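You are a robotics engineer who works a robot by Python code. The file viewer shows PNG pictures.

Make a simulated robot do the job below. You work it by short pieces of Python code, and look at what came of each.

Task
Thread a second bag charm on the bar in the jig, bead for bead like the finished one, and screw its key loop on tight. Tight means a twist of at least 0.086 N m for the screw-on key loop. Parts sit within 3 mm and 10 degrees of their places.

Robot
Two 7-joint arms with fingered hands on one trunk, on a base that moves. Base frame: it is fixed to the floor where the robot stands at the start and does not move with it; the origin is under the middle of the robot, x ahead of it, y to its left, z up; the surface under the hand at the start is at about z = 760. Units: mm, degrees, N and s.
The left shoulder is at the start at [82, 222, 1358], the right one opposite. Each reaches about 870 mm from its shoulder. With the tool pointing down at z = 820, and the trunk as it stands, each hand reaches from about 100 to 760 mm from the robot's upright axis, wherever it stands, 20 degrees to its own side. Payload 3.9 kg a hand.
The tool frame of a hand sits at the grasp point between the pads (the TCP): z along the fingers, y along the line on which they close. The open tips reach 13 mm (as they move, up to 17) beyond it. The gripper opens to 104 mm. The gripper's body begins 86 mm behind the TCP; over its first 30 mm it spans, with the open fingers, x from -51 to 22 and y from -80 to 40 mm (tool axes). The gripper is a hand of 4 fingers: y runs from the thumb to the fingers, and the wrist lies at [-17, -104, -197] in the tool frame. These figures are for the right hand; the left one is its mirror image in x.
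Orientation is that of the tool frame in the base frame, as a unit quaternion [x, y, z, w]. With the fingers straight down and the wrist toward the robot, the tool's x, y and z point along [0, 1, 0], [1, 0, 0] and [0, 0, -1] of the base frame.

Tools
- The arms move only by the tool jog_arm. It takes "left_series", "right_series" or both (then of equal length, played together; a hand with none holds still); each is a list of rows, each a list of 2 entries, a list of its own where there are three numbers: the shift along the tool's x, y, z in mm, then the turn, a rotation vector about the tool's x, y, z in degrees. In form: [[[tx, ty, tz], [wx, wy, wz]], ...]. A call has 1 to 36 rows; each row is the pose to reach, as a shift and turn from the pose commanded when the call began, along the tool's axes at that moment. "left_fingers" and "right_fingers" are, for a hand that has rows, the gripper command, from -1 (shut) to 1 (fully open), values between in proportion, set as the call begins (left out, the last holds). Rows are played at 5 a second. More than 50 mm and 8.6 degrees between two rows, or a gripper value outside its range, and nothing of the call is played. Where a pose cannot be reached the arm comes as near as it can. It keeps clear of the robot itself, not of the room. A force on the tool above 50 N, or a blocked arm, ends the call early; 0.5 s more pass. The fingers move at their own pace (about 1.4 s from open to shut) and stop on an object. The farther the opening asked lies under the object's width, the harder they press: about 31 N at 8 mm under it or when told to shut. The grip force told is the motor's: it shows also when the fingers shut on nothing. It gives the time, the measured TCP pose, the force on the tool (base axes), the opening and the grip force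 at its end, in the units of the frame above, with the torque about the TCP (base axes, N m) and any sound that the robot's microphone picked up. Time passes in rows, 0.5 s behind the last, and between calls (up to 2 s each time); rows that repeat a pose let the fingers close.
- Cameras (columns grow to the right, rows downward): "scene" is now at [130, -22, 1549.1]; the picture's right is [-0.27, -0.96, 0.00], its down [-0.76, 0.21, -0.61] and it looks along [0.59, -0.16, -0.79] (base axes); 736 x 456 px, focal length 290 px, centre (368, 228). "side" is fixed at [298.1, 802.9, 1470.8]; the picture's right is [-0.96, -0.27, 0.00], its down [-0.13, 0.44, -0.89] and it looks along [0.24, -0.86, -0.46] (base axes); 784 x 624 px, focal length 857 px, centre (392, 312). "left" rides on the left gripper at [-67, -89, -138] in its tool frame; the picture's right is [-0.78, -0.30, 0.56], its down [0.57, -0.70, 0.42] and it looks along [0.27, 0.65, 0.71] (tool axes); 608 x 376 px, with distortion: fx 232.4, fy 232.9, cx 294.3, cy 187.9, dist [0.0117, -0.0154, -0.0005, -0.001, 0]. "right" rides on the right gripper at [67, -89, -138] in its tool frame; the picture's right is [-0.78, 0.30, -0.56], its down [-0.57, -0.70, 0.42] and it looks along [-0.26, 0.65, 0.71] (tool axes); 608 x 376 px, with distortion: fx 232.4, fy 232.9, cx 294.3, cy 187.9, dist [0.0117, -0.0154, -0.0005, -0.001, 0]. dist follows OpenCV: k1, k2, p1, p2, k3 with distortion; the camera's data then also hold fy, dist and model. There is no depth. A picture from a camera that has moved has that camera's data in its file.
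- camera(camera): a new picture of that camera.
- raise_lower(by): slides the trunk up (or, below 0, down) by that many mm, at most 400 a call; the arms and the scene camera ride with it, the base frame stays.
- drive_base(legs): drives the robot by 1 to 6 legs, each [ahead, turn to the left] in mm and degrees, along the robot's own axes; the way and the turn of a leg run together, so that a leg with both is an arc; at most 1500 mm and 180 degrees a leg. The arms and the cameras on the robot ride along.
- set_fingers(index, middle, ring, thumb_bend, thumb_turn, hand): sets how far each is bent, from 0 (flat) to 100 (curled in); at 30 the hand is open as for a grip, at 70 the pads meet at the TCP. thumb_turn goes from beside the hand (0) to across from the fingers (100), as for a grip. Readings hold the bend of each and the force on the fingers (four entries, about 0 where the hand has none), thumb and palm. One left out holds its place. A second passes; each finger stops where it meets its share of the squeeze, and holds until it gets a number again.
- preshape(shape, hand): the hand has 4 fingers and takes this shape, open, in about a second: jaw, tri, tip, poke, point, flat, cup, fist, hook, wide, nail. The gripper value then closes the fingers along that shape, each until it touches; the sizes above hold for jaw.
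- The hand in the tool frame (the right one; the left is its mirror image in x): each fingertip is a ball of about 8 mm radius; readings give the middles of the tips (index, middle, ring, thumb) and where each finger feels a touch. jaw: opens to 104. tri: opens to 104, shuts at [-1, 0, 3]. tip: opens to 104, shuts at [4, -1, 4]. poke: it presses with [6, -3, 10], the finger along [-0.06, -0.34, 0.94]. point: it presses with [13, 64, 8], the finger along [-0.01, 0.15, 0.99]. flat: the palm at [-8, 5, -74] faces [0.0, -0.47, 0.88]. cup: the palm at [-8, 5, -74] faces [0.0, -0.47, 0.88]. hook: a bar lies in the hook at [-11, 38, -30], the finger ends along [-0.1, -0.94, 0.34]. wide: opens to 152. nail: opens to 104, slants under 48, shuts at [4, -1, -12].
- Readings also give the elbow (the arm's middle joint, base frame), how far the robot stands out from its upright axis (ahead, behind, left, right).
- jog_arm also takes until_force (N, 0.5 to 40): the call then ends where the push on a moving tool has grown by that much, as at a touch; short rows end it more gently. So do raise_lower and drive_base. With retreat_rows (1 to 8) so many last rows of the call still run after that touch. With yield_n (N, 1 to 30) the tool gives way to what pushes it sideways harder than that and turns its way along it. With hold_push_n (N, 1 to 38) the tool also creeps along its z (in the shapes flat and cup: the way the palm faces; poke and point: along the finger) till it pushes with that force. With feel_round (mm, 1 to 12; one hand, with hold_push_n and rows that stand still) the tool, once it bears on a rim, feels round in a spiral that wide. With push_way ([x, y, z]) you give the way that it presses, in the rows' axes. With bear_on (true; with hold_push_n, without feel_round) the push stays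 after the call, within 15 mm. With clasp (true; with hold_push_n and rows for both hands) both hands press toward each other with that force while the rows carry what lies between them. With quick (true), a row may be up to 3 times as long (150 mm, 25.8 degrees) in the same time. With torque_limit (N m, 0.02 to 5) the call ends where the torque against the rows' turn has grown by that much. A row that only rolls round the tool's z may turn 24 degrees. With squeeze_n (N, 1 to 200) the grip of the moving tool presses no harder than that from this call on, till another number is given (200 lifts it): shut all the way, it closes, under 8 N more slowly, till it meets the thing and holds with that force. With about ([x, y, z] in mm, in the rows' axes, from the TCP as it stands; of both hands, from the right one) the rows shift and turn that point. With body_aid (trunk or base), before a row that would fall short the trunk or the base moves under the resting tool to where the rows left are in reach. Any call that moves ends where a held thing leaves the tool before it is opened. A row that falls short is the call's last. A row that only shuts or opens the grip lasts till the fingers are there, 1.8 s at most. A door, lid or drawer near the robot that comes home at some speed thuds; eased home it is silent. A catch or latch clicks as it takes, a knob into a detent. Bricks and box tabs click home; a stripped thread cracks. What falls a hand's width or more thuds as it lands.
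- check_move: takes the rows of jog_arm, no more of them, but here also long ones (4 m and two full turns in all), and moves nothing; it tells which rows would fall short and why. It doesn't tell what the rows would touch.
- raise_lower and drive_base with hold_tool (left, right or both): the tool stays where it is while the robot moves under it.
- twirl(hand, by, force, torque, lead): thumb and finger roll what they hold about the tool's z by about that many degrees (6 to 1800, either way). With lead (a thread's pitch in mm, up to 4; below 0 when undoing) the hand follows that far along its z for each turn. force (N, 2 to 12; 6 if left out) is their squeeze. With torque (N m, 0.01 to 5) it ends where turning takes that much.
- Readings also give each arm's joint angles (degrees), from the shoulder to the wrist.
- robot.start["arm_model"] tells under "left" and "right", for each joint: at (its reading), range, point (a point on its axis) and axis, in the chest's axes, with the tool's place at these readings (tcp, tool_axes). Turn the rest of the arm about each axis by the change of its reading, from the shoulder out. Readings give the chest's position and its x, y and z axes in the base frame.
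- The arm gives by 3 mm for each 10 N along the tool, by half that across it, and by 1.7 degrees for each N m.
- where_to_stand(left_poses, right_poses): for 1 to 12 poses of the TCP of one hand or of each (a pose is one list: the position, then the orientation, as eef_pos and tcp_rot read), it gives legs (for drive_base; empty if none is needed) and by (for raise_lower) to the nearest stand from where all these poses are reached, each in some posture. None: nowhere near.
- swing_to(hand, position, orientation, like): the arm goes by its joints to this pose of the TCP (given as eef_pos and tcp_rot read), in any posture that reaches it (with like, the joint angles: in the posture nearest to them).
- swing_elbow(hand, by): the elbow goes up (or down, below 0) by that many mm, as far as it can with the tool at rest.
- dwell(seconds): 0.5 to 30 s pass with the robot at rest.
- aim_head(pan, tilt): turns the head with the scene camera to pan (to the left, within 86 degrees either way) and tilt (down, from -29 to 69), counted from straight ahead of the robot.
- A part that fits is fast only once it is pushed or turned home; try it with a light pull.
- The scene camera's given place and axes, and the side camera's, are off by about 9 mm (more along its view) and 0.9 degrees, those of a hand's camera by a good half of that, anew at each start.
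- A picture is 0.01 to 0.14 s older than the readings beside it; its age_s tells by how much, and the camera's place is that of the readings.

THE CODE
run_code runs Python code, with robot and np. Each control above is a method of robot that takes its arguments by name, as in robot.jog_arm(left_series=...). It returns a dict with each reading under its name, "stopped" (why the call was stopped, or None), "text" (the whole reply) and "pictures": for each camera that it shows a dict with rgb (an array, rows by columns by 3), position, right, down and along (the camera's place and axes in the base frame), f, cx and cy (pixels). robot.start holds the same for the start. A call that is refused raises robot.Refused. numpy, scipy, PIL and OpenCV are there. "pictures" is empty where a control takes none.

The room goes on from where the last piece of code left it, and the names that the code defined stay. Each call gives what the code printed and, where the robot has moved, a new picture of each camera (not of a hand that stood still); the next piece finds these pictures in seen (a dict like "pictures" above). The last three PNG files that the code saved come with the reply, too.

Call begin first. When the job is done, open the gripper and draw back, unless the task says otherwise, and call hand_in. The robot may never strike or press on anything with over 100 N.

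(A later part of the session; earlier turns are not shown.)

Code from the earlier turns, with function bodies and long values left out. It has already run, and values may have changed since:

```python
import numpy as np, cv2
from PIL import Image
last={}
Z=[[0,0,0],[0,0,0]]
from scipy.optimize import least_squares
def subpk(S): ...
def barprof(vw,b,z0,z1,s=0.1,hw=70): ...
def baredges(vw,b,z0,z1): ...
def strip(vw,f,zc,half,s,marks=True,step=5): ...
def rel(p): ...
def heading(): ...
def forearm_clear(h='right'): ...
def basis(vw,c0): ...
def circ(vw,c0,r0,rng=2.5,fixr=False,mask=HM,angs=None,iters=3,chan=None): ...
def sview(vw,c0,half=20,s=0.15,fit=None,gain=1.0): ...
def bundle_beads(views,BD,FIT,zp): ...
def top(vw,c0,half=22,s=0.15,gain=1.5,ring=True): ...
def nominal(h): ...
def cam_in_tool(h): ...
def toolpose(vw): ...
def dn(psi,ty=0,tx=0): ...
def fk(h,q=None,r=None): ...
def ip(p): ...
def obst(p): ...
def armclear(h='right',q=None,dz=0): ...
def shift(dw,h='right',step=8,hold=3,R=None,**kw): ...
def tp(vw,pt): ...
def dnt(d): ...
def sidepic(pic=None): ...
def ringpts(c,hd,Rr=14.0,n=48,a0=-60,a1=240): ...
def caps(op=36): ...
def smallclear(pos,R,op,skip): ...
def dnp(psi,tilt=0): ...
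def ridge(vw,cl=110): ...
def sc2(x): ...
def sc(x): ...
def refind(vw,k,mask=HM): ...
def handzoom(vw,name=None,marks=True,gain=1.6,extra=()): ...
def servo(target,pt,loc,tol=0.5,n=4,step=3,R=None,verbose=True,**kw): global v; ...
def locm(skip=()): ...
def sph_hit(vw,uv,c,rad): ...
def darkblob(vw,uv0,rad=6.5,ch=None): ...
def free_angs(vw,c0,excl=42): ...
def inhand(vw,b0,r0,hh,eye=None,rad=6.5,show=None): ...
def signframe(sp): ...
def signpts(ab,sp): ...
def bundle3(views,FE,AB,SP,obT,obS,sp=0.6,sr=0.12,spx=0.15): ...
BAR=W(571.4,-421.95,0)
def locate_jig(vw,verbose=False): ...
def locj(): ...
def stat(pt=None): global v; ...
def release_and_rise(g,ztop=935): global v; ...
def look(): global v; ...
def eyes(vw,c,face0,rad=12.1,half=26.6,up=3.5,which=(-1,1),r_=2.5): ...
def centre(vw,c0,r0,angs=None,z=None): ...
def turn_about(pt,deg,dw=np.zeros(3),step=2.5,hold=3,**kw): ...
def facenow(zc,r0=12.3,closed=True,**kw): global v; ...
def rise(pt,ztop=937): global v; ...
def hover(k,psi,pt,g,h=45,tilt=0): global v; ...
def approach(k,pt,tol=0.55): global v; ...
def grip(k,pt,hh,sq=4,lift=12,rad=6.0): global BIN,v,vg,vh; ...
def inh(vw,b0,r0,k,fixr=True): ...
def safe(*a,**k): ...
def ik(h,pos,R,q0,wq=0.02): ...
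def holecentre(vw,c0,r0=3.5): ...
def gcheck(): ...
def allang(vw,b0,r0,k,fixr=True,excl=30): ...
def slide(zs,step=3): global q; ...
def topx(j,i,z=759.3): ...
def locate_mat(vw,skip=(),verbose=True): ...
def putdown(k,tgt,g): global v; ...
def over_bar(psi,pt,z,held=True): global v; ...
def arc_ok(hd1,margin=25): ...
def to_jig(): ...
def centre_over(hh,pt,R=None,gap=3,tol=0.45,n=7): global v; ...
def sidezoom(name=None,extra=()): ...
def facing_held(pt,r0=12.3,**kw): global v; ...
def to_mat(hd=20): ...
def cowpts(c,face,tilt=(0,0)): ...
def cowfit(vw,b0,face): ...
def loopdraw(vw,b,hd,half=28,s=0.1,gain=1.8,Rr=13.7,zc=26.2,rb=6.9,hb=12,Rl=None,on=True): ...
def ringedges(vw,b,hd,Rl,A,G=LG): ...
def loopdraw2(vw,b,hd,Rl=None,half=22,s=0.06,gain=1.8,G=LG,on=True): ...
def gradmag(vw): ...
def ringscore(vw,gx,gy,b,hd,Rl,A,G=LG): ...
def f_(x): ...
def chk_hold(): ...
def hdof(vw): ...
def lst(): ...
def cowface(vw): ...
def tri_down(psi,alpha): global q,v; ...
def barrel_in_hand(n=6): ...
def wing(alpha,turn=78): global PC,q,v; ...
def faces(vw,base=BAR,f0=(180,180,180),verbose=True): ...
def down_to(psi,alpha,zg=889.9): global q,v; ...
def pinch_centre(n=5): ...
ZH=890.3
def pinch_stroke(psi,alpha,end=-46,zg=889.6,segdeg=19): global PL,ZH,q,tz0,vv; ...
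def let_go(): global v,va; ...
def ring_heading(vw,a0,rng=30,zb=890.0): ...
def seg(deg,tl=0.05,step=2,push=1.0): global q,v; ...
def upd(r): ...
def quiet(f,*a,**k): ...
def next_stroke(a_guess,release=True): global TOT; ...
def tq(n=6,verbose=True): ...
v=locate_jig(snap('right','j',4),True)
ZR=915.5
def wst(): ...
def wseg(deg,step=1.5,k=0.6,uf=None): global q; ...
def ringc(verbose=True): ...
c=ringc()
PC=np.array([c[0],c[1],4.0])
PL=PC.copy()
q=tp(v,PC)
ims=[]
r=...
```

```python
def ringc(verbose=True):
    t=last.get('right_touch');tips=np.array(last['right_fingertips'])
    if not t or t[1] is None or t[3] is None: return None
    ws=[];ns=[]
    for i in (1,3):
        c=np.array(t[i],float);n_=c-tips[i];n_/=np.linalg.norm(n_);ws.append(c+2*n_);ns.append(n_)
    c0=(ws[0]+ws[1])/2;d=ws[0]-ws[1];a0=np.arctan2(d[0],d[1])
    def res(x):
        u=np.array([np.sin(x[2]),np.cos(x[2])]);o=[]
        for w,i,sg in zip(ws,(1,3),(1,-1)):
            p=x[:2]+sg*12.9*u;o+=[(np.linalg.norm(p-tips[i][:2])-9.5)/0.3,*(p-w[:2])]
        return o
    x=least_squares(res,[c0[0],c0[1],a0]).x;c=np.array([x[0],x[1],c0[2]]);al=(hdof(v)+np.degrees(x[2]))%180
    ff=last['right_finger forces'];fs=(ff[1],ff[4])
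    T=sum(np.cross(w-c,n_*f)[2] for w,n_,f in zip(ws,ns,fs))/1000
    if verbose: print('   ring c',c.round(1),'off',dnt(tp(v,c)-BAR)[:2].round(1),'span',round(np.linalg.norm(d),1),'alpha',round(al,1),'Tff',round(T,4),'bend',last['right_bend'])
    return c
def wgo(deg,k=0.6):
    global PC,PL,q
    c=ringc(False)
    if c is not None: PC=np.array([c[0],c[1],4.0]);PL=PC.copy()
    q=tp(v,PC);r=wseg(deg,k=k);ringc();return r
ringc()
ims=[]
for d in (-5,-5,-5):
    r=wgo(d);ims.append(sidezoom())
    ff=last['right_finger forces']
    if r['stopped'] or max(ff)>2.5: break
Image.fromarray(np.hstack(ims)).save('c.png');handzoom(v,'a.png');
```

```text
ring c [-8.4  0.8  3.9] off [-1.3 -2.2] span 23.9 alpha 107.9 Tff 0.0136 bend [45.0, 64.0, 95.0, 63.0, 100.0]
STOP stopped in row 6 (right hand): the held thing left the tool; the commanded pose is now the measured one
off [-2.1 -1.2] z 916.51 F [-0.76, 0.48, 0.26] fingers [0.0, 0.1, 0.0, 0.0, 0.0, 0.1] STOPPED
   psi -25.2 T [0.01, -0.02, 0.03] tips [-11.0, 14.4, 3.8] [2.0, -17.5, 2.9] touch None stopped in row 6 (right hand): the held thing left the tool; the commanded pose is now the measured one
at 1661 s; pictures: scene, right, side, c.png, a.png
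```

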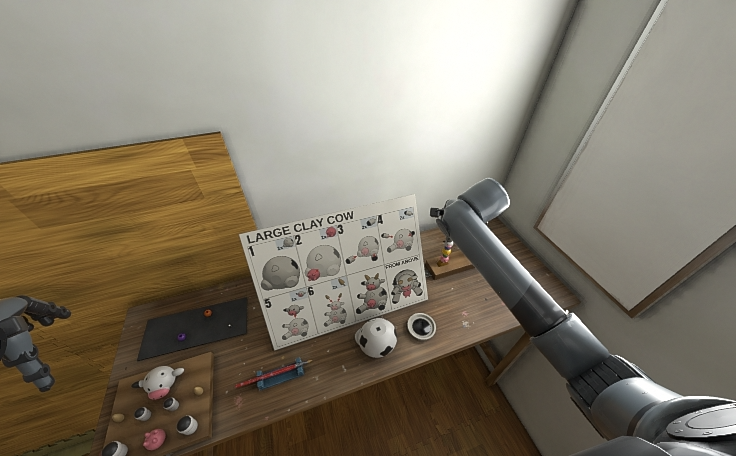

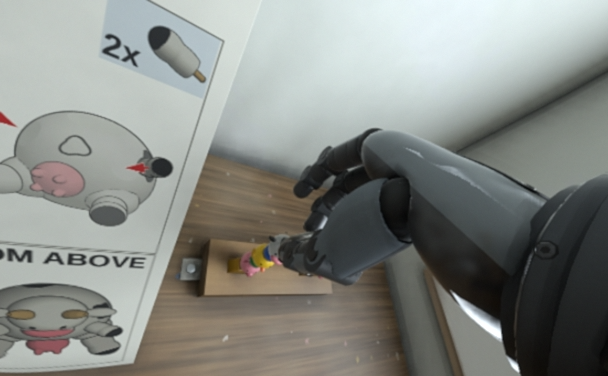

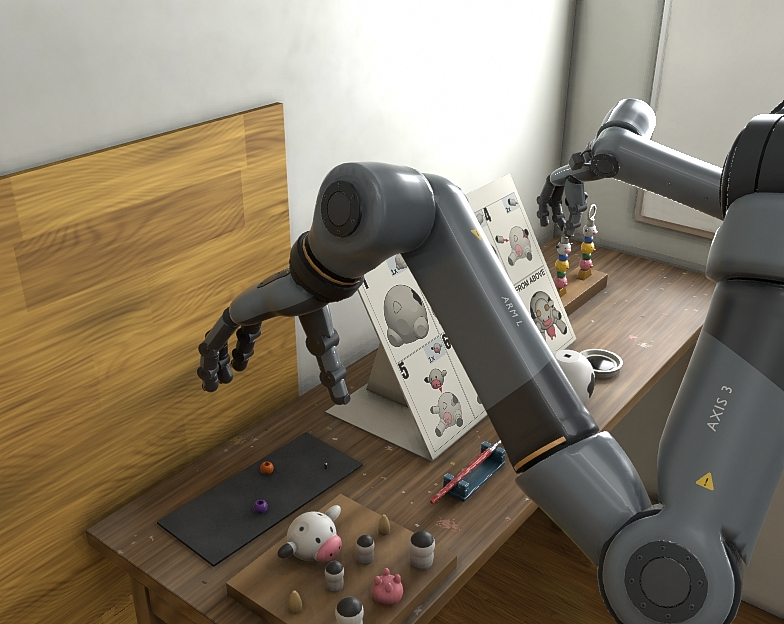

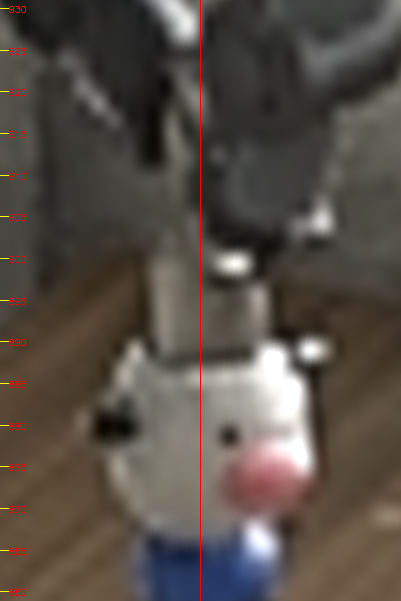

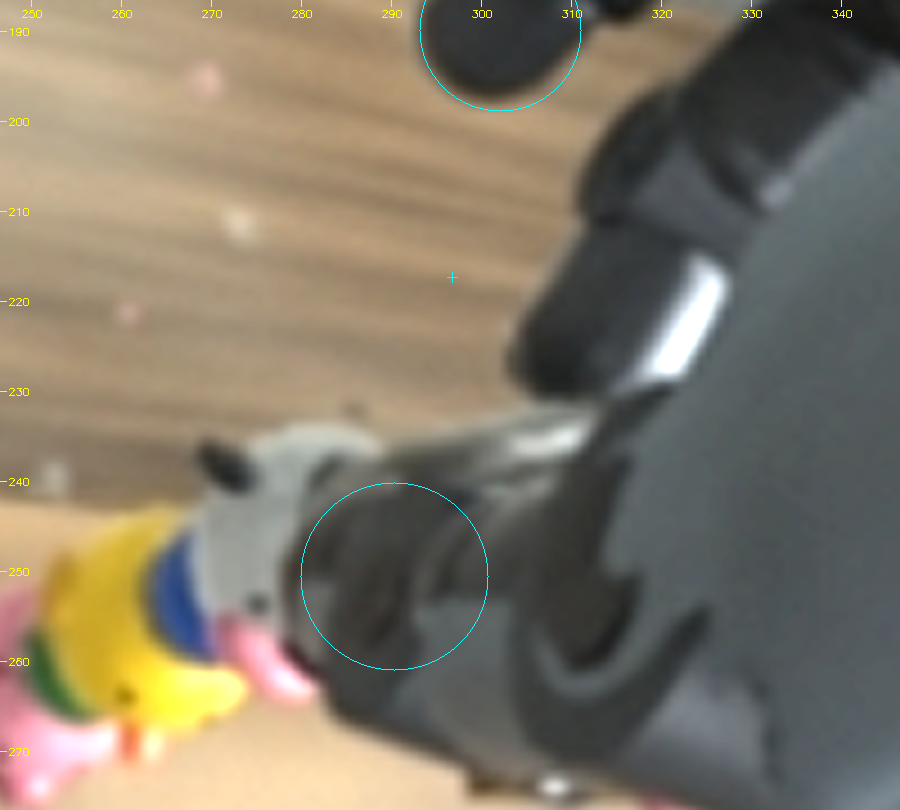

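```python
PC=np.array([-6.0,-0.3,4.0]);PL=PC.copy()
ims=[]
for d in (-5,-5,-5,-5):
    r=wgo(d);ims.append(sidezoom())
    ff=last['right_finger forces']
    if max(ff)>2.5 or hdof(v)<-44: break
Image.fromarray(np.hstack(ims)).save('c.png');handzoom(v,'a.png');
```

```text
off [-0.44  0.85] z 915.9 F [0.03, 0.29, 0.26] fingers [0.0, 0.4, 0.0, 0.0, 0.3, 0.0] None
   psi -30.2 T [0.01, 0.01, -0.02] tips [-11.5, 15.9, 4.1] [1.3, -16.4, 2.3] touch [None, [-16.9, 11.3, 3.1], None, [1.8, -7.1, 3.9]] 
   ring c [-8.4  1.4  3.5] off [-0.2 -2.1] span 25.4 alpha 98.8 Tff 0.0083 bend [45.0, 64.0, 95.0, 63.0, 100.0]
STOP stopped in row 2 (right hand): the held thing left the tool; the commanded pose is now the measured one
off [-0.33 -2.32] z 915.9 F None fingers [0.1, 0.1, 0.0, 0.1, 0.1, 0.0] STOPPED
   psi -30.5 T [-0.03, 0.0, 0.0] tips [-11.5, 15.9, 4.1] [1.6, -16.6, 3.3] touch None stopped in row 2 (right hand): the held thing left the tool; the commanded pose is now the measured one
off [-0.12 -1.05] z 915.97 F [-0.54, 0.32, 0.09] fingers [0.1, 0.1, 0.0, 0.0, 0.2, 0.0] None
   psi -35.4 T [0.02, 0.01, 0.04] tips [-11.5, 15.9, 4.1] [2.7, -16.9, 3.1] touch None 
off [-0.63 -0.89] z 914.56 F [0.02, -0.1, 0.01] fingers [0.1, 0.1, 0.0, 0.0, 0.1, 0.0] None
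   psi -40.4 T [0.01, -0.02, 0.02] tips [-11.5, 15.9, 4.1] [2.7, -16.9, 3.1] touch None
at 1666 s; pictures: scene, right, side, c.png, a.png
```

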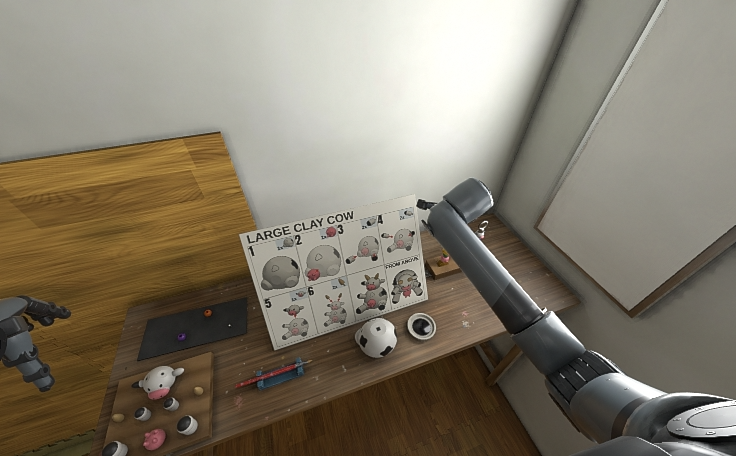

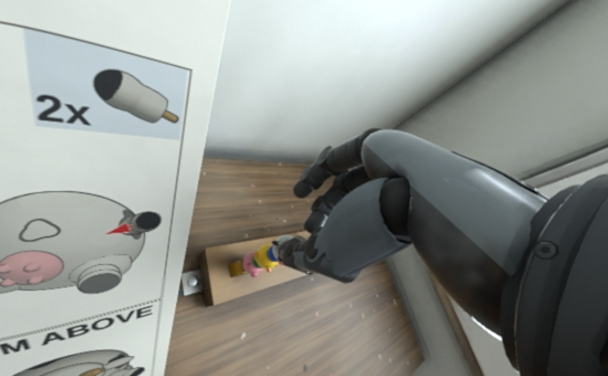

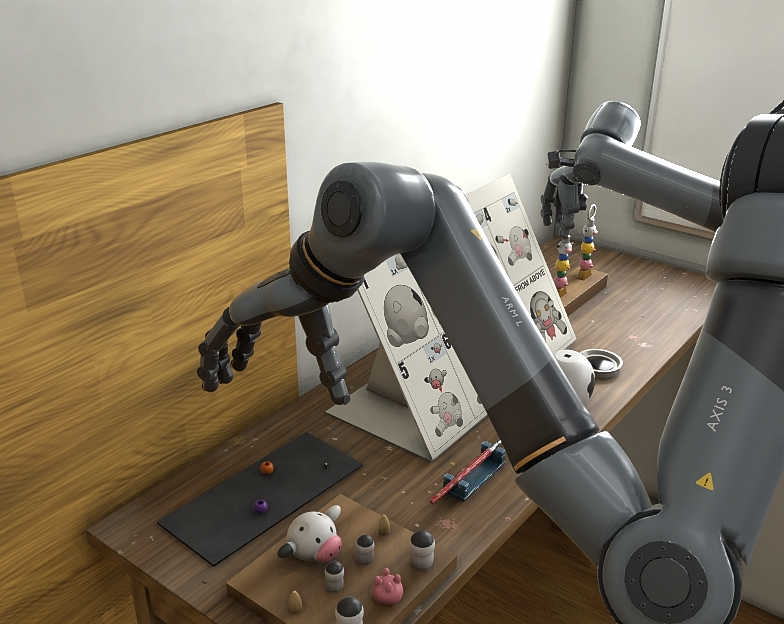

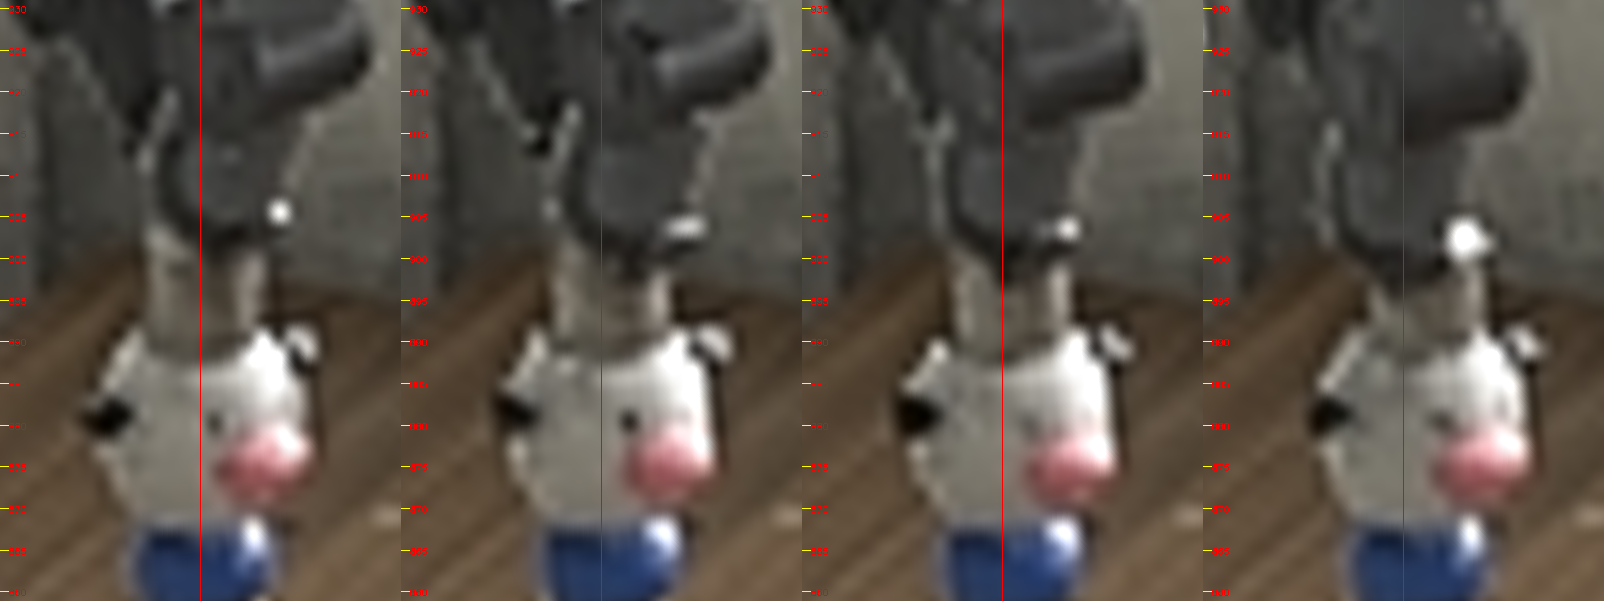

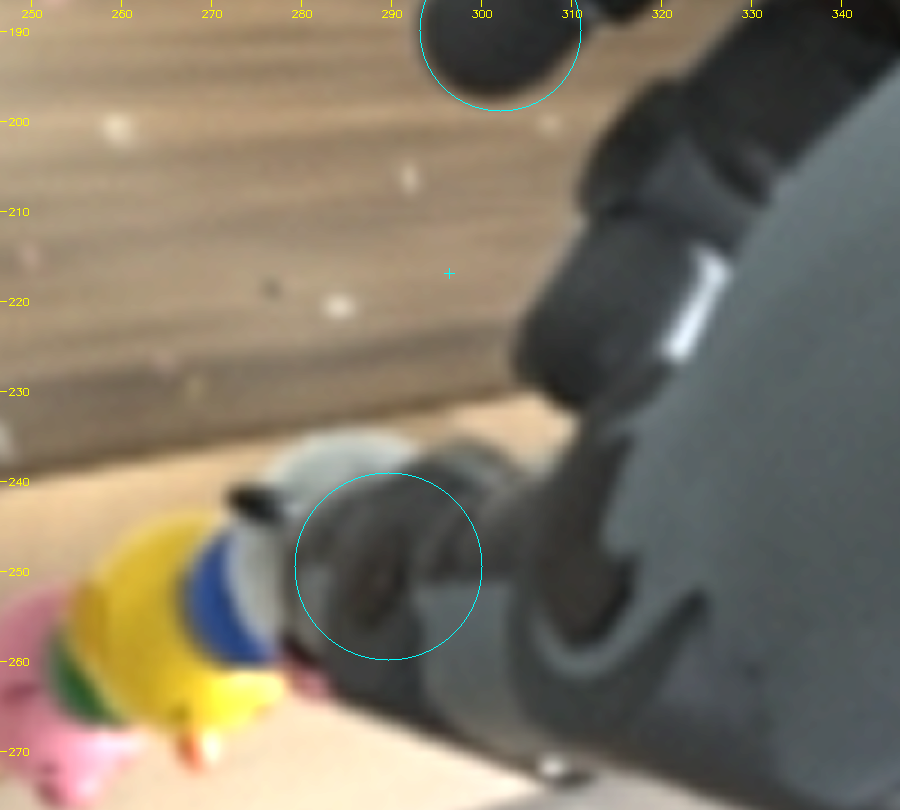

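```python
PC=np.array([-5.0,-0.35,3.55]);PL=PC.copy();q=tp(v,PC)
r=wseg(12,step=2,k=0.7);ims=[sidezoom()]
r=wseg(14,step=2,k=0.7);ims.append(sidezoom())
rise(PC,946);ims.append(sidezoom())
Image.fromarray(np.hstack(ims)).save('c.png');handzoom(v,'a.png');
```

```text
off [1.34 0.87] z 915.21 F [-0.31, 0.23, -0.1] fingers [0.1, 0.1, 0.0, 0.0, 0.1, 0.1] None
   psi -28.5 T [0.01, -0.01, 0.03] tips [-11.5, 15.9, 4.1] [2.7, -16.9, 3.1] touch None 
off [-0.04  1.22] z 916.68 F [-0.04, 0.0, -0.15] fingers [0.0, 0.0, 0.0, 0.0, 0.0, 0.0] None
   psi -14.4 T [0.01, -0.02, -0.02] tips [-11.5, 15.9, 4.1] [2.7, -16.9, 3.1] touch None 
risen [ -0.29  -0.13 945.85]
at 1672 s; pictures: scene, right, side, c.png, a.png
```

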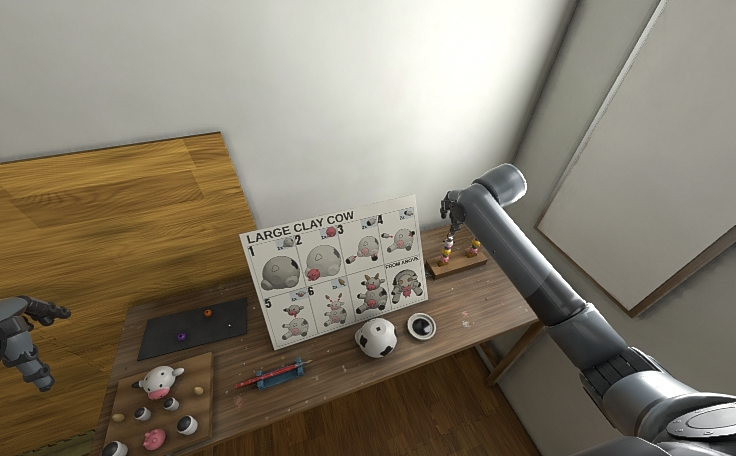

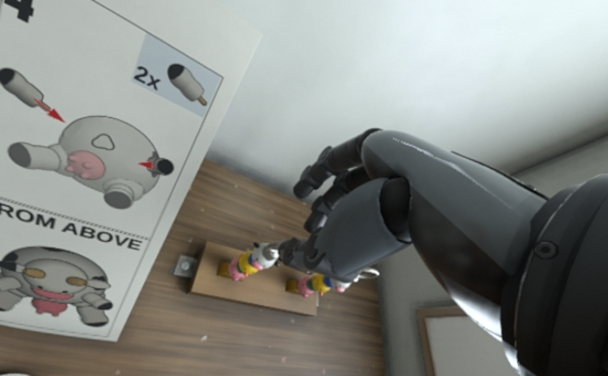

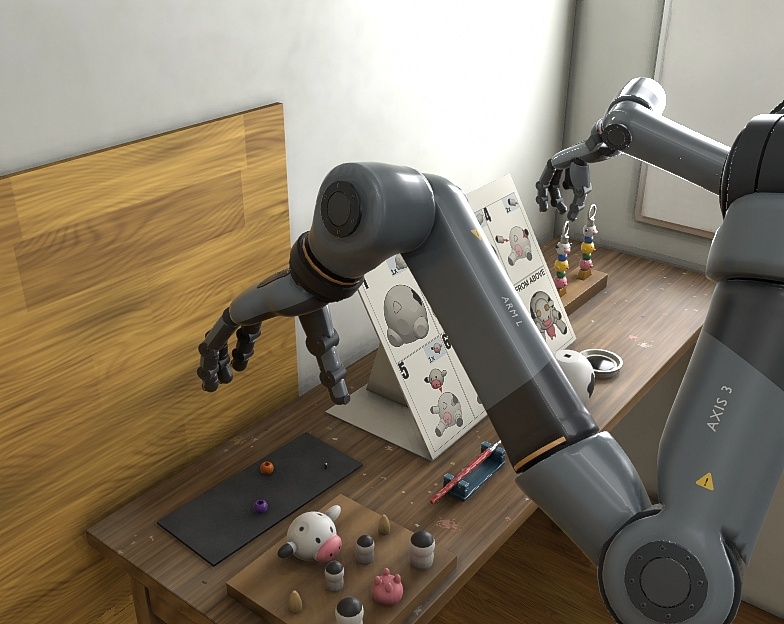

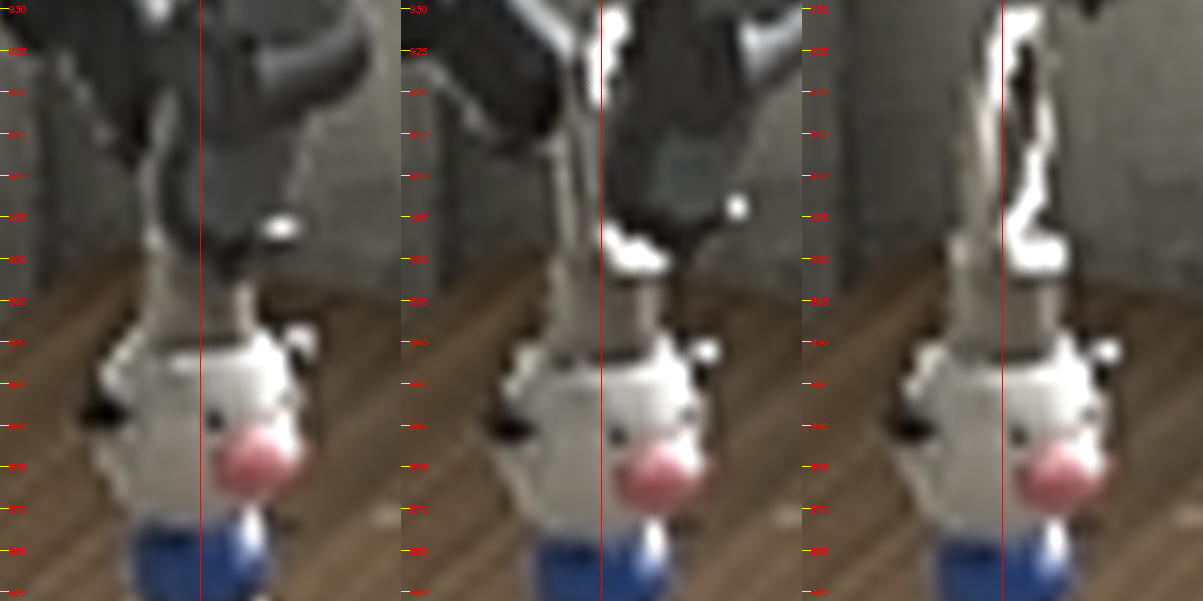

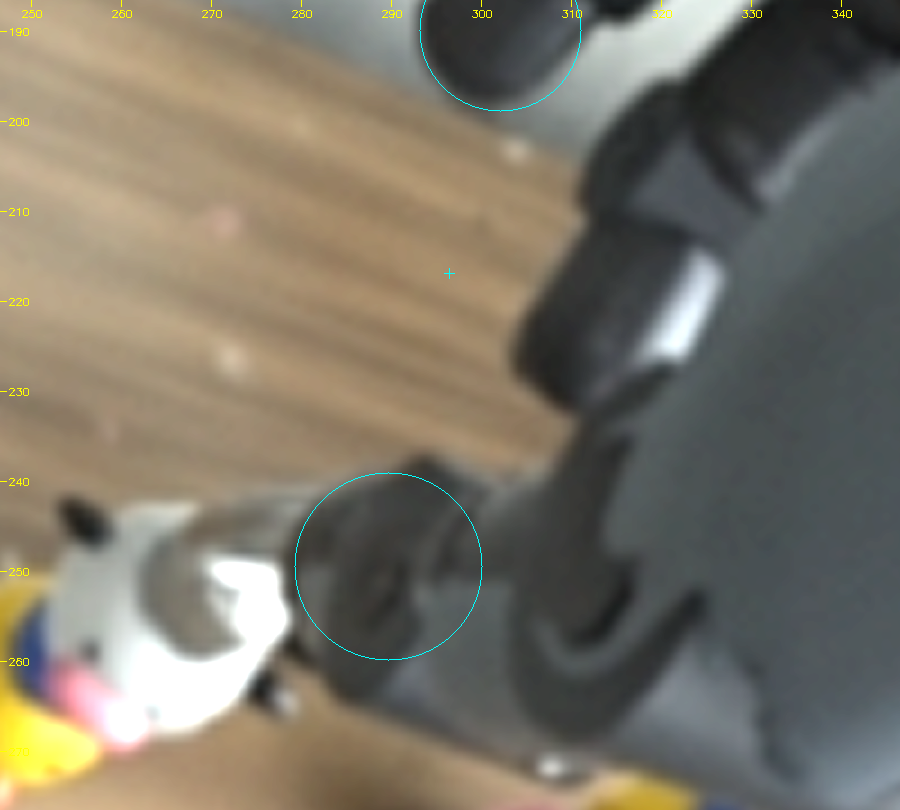

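```python
r=shift(np.array([0,0,25.]),step=8)
r=upd(robot.preshape(shape='tri',hand='right'))
print(last['right_fingertips'],last['right_bend'])
r=upd(robot.jog_arm(right_series=[Z]*8,right_fingers=-0.5,squeeze_n=12))
print(last['right_fingertips'],last['right_bend'],last['right_opening'])
r=upd(robot.jog_arm(right_series=[Z]*8,right_fingers=-0.9,squeeze_n=12))
print(last['right_fingertips'],last['right_bend'],last['right_opening'])
v=locj();handzoom(v,'a.png')
r=upd(robot.jog_arm(right_series=[Z]*8,right_fingers=-0.6,squeeze_n=12))
print(last['right_fingertips'],last['right_bend'],last['right_opening'])
v=locj()
ims=[loopdraw2(v,BAR+[0,0,889.5],a,on=o_,half=22,s=0.09) for a,o_ in ((117,False),(95,True),(105,True))]
Image.fromarray(np.hstack(ims)).save('b.png')
```

```text
[[12.4, 55.6, 3.8], [-10.9, 55.2, 4.2], [-30.8, -7.1, -53.9], [-0.2, -53.1, 1.6]] [33.0, 34.0, 95.0, 35.0, 98.0]
[[8.7, 20.6, 4.4], [-10.6, 21.0, 4.1], [-30.8, -7.1, -53.9], [0.5, -22.4, 2.4]] [60.0, 60.0, 95.0, 59.0, 100.0] 27.4
[[8.0, 11.1, 4.0], [-10.9, 11.0, 4.0], [-30.8, -7.1, -53.9], [-0.3, -10.8, 2.7]] [68.0, 68.0, 95.0, 67.0, 100.0] 6.9
[[7.5, 18.6, 3.2], [-11.4, 17.6, 3.5], [-30.8, -7.1, -53.9], [0.4, -18.6, 3.7]] [62.0, 62.0, 95.0, 61.0, 100.0] 22.6
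at 1683 s; pictures: scene, right, side, a.png, b.png
```

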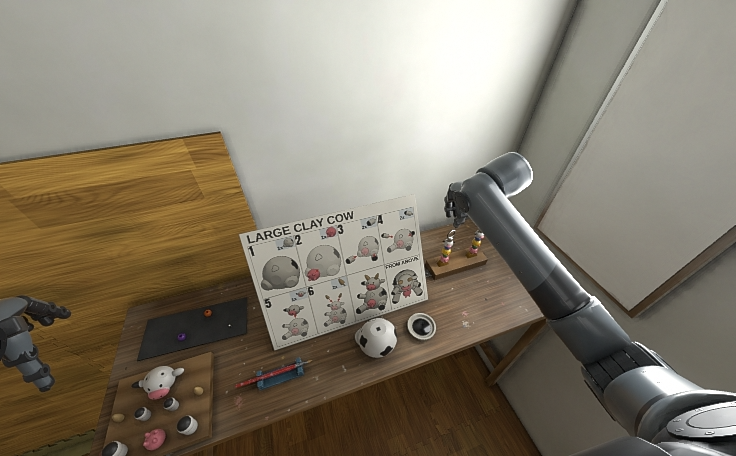

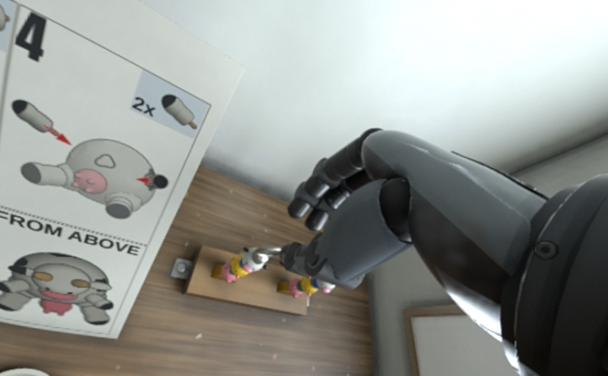

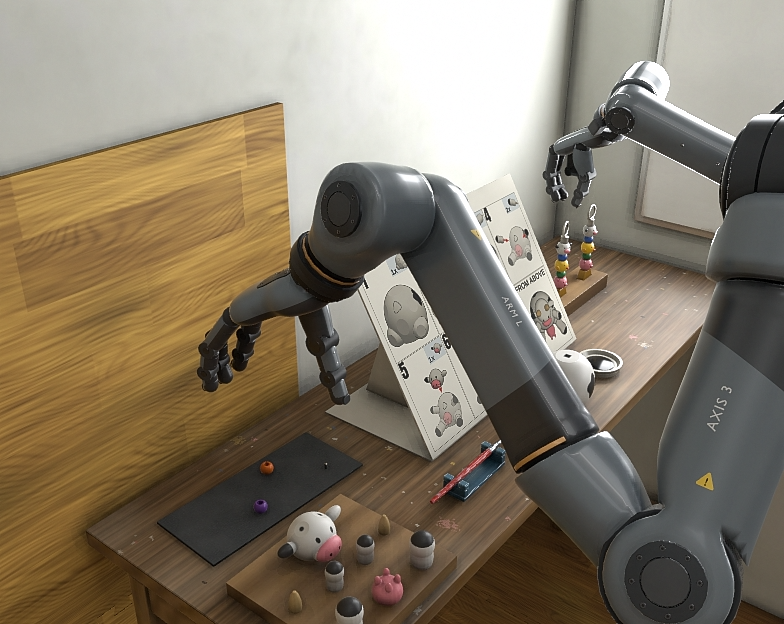

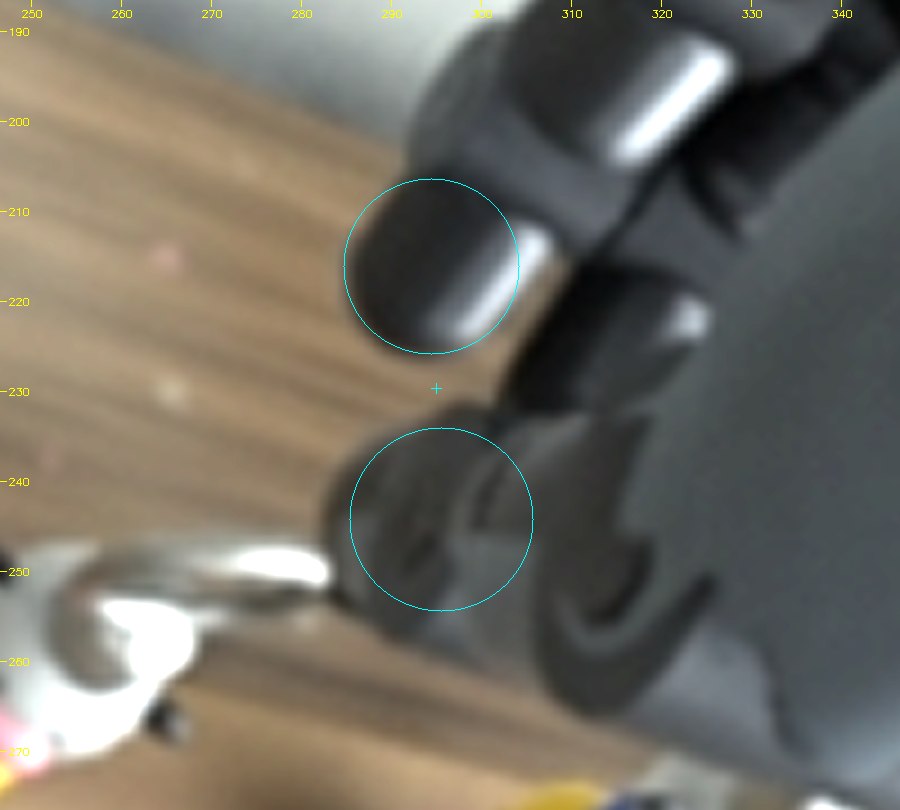

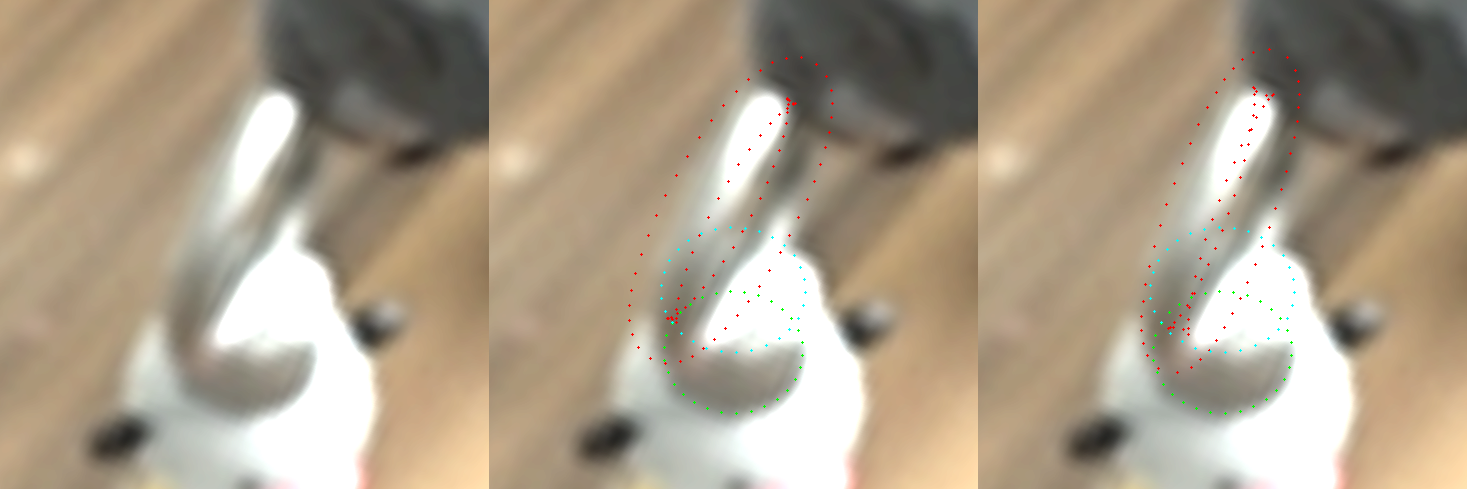

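```python
PT=np.array([-1.5,0.0,3.7]);PC=PT.copy();PL=PT.copy();ZR=925.5
def arc_down(psi,zr=None):
    global v,q
    zr=ZR if zr is None else zr
    R=dn(psi);safe(BAR+[0,0,955]-R.apply(PT),R,step=8,astep=4,hold=3,margin=8)
    v=locj();servo(BAR+[0,0,944],PT,locj,tol=0.6,n=1,step=3)
    r=shift(BAR+[0,0,zr+2]-tp(v,PT),step=3,until_force=1.5);v=locj();assert not r['stopped']
    tgt=BAR+[0,0,zr]
    for i in range(6):
        e=tgt-tp(v,PT)
        if np.linalg.norm(e[:2])<0.7 and abs(e[2])<0.6: break
        r=shift(e*(0.9 if i==0 else 0.7),step=2,until_force=1.5);v=locj();print('  err',dnt(tp(v,PT)-tgt),last['right_finger forces']);assert not r['stopped']
    q=tp(v,PT)
arc_down(15);print(hdof(v))
handzoom(v,'a.png');sidezoom('c.png');
```

```text
!! goto right err [ 0.39 -2.51  0.9 ] 0.23 None
  servo err [-0.01  0.58  0.16]
  err [ 0.41 -0.53  0.44] [0.0, 0.0, 0.0, 0.0, 0.0, 0.0]
15.000604902966925
at 1690 s; pictures: scene, right, side, a.png, c.png
```

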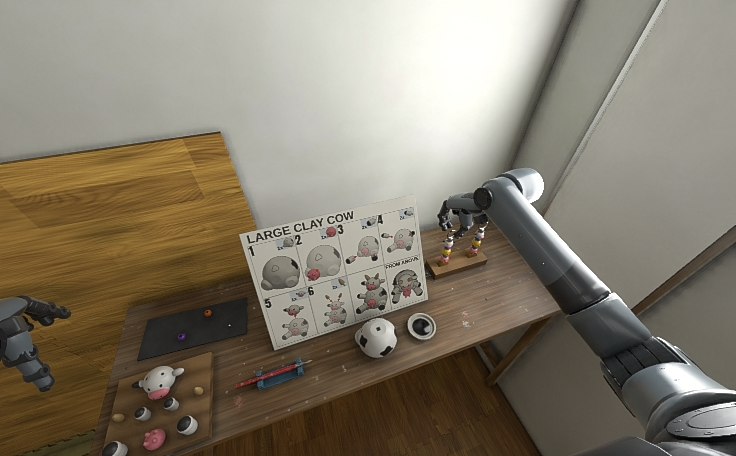

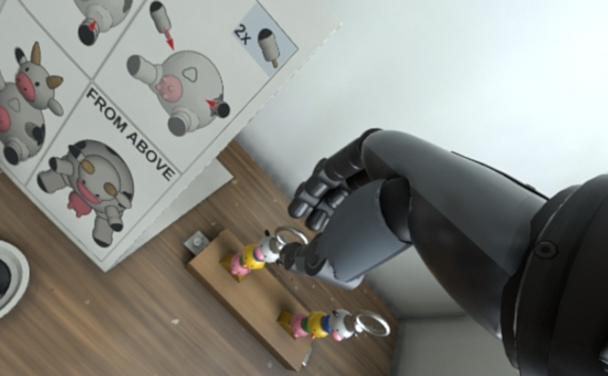

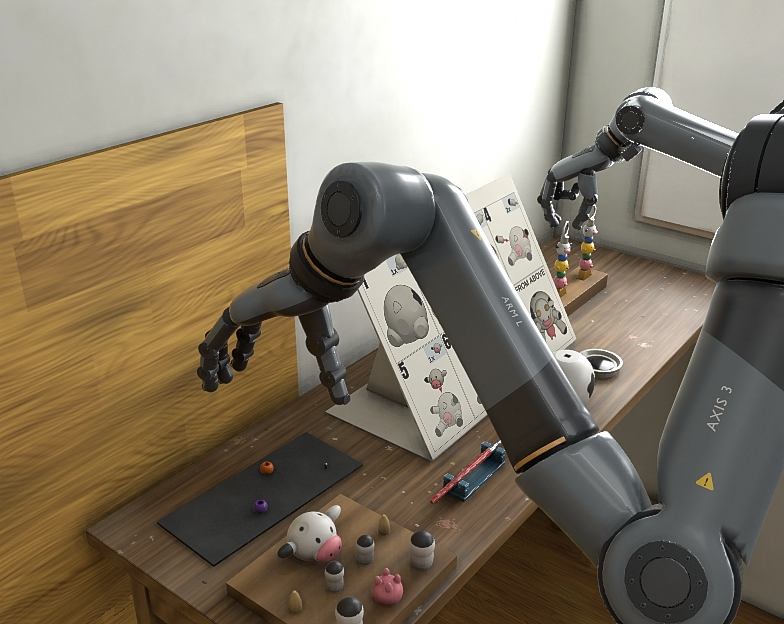

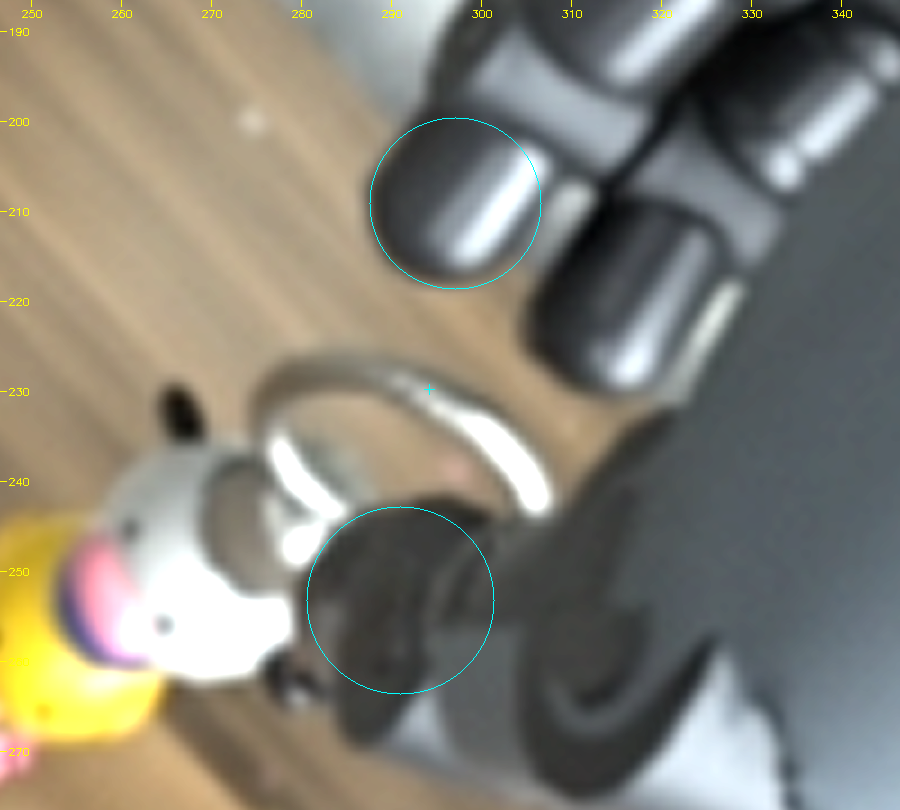

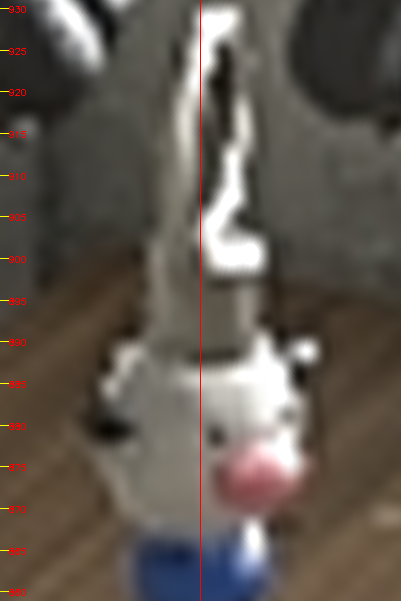

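```python
def ast():
    q=stat(PT);print('   psi',round(hdof(v),1),'T',last['right_wrist_torque'],'op',last['right_opening'],'tips',[last['right_fingertips'][i] for i in (0,1,3)],'\n   touch',last.get('right_touch'),last['text'][last['text'].find('head pan'):][30:]);return q
r=upd(robot.jog_arm(right_series=[Z]*16,right_fingers=-1,squeeze_n=7));q=ast()
handzoom(v,'a.png');sidezoom('c.png');
```

```text
off [ 0.42 -0.5 ] z 926.12 F [0.22, 0.08, 0.17] fingers [3.8, 3.3, 0.0, 0.0, 6.8, 0.0] None
   psi 15.0 T [0.0, 0.01, -0.01] op 0.0 tips [[7.0, 6.3, 4.4], [-11.1, 5.4, 4.3], [-0.3, -10.5, 3.4]] 
   touch [[6.4, 1.0, 5.0], [-10.4, -0.4, 4.9], None, [0.1, -3.3, 1.9]]
at 1694 s; pictures: scene, right, side, a.png, c.png
```

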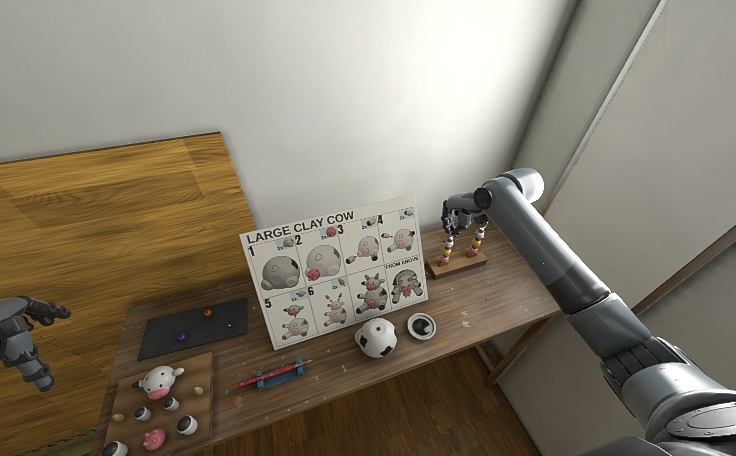

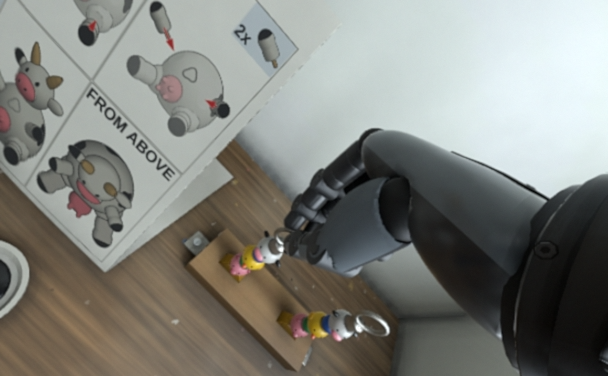

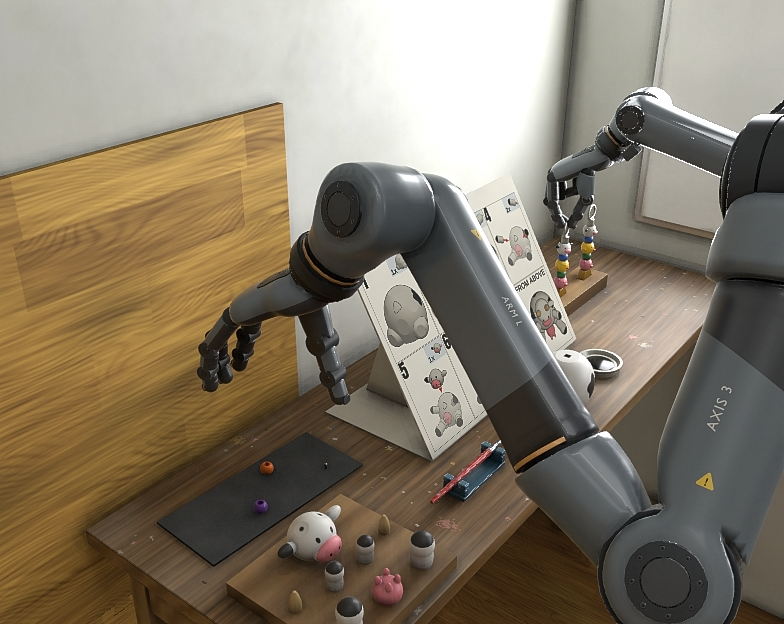

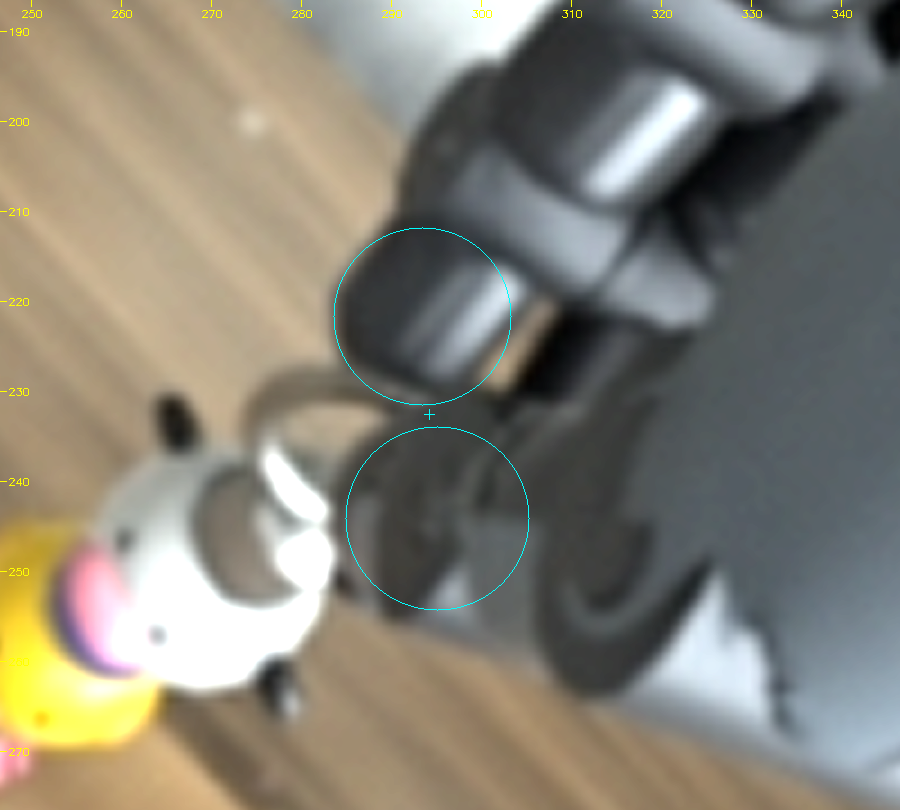

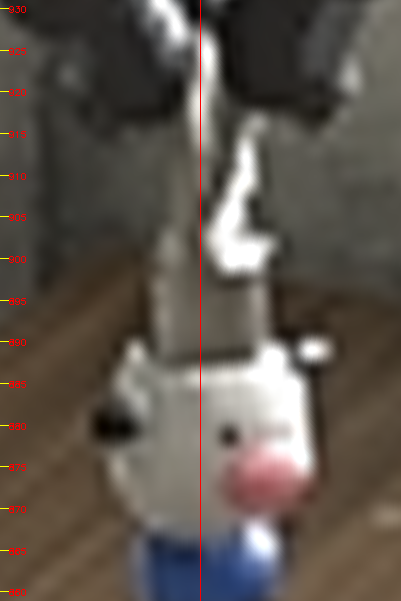

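```python
def tff():
    t=last.get('right_touch');ff=last['right_finger forces']
    if not t or t[3] is None: return None
    return round(sum(-(t[i][0]-t[3][0])*ff[i] for i in (0,1) if t[i] is not None)/1000,4)
def ast():
    q=stat(PT);print('   psi',round(hdof(v),1),'Tff',tff(),'T',last['right_wrist_torque'],'tips',[last['right_fingertips'][i] for i in (0,1,3)],'\n   touch',last.get('right_touch'),last['text'][last['text'].find('head pan'):][30:]);return q
def aseg(deg,step=2,k=0.6,tl=0.07):
    global q
    e=BAR+[0,0,ZH]-q
    kw={} if tl is None else dict(torque_limit=tl)
    r=turn_about(PT,deg,dw=e*k,step=step,hold=3,**kw);q=ast();return r
PT=np.array([-1.5,-1.3,3.7]);PL=PT.copy();q=tp(v,PT);ZH=q[2]-0.2
ims=[]
for d in (-12,-12,-12,-12,-12):
    r=aseg(d);ims.append(sidezoom()[:,40:360])
    t_=tff()
    if r['stopped'] or t_ is None or t_>0.04: break
Image.fromarray(np.hstack(ims)).save('c.png');handzoom(v,'a.png');
```

```text
off [ 0.07 -0.92] z 925.85 F [0.11, -0.67, 1.22] fingers [3.4, 3.9, 0.0, 0.0, 6.9, 0.1] None
   psi 3.3 Tff 0.0136 T [0.0, -0.06, 0.02] tips [[6.7, 5.4, 4.3], [-11.1, 5.4, 4.3], [-0.3, -10.5, 3.4]] 
   touch [[6.7, 0.2, 5.1], [-11.2, 0.4, 4.5], None, [-1.0, -4.6, 1.9]] 
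off [-1.6  -0.76] z 926.45 F [0.44, -0.69, 0.63] fingers [3.0, 3.9, 0.0, 0.1, 6.6, 0.0] None
   psi -8.8 Tff 0.0146 T [0.0, -0.03, 0.01] tips [[6.7, 5.4, 4.3], [-11.1, 5.4, 4.3], [-0.3, -10.5, 3.4]] 
   touch [[6.9, 1.2, 4.2], [-9.4, -0.4, 6.1], None, [-0.2, -4.0, 3.2]] 
off [-0.74 -1.08] z 925.78 F [0.36, -0.67, 2.02] fingers [3.4, 4.2, 0.1, 0.0, 6.9, 0.1] None
   psi -20.8 Tff 0.0171 T [-0.02, -0.01, 0.03] tips [[6.7, 5.4, 4.3], [-11.1, 5.4, 4.3], [-0.3, -10.5, 3.4]] 
   touch [[7.3, -0.2, 5.3], [-10.7, 0.0, 5.0], None, [-0.4, -3.6, 1.9]] 
off [0.34 0.85] z 925.85 F [-0.59, -0.79, 2.46] fingers [3.3, 4.4, 0.0, 0.0, 7.1, 0.0] None
   psi -32.8 Tff 0.0303 T [-0.01, 0.0, 0.07] tips [[6.7, 5.4, 4.3], [-11.1, 5.4, 4.3], [-0.3, -10.5, 3.4]] 
   touch [[7.2, 0.3, 5.5], [-11.4, 0.1, 5.3], None, [0.5, -3.8, 3.0]] 
off [-0.05  0.91] z 925.69 F [-0.39, -0.51, 2.38] fingers [3.2, 4.3, 0.1, 0.1, 6.8, 0.0] None
   psi -44.6 Tff 0.0214 T [0.02, 0.03, 0.02] tips [[6.7, 5.4, 4.3], [-11.1, 5.4, 4.3], [-0.3, -10.5, 3.4]] 
   touch [[7.3, 0.1, 5.1], [-11.1, 0.3, 4.9], None, [-0.4, -3.4, 1.8]]
at 1704 s; pictures: scene, right, side, c.png, a.png
```

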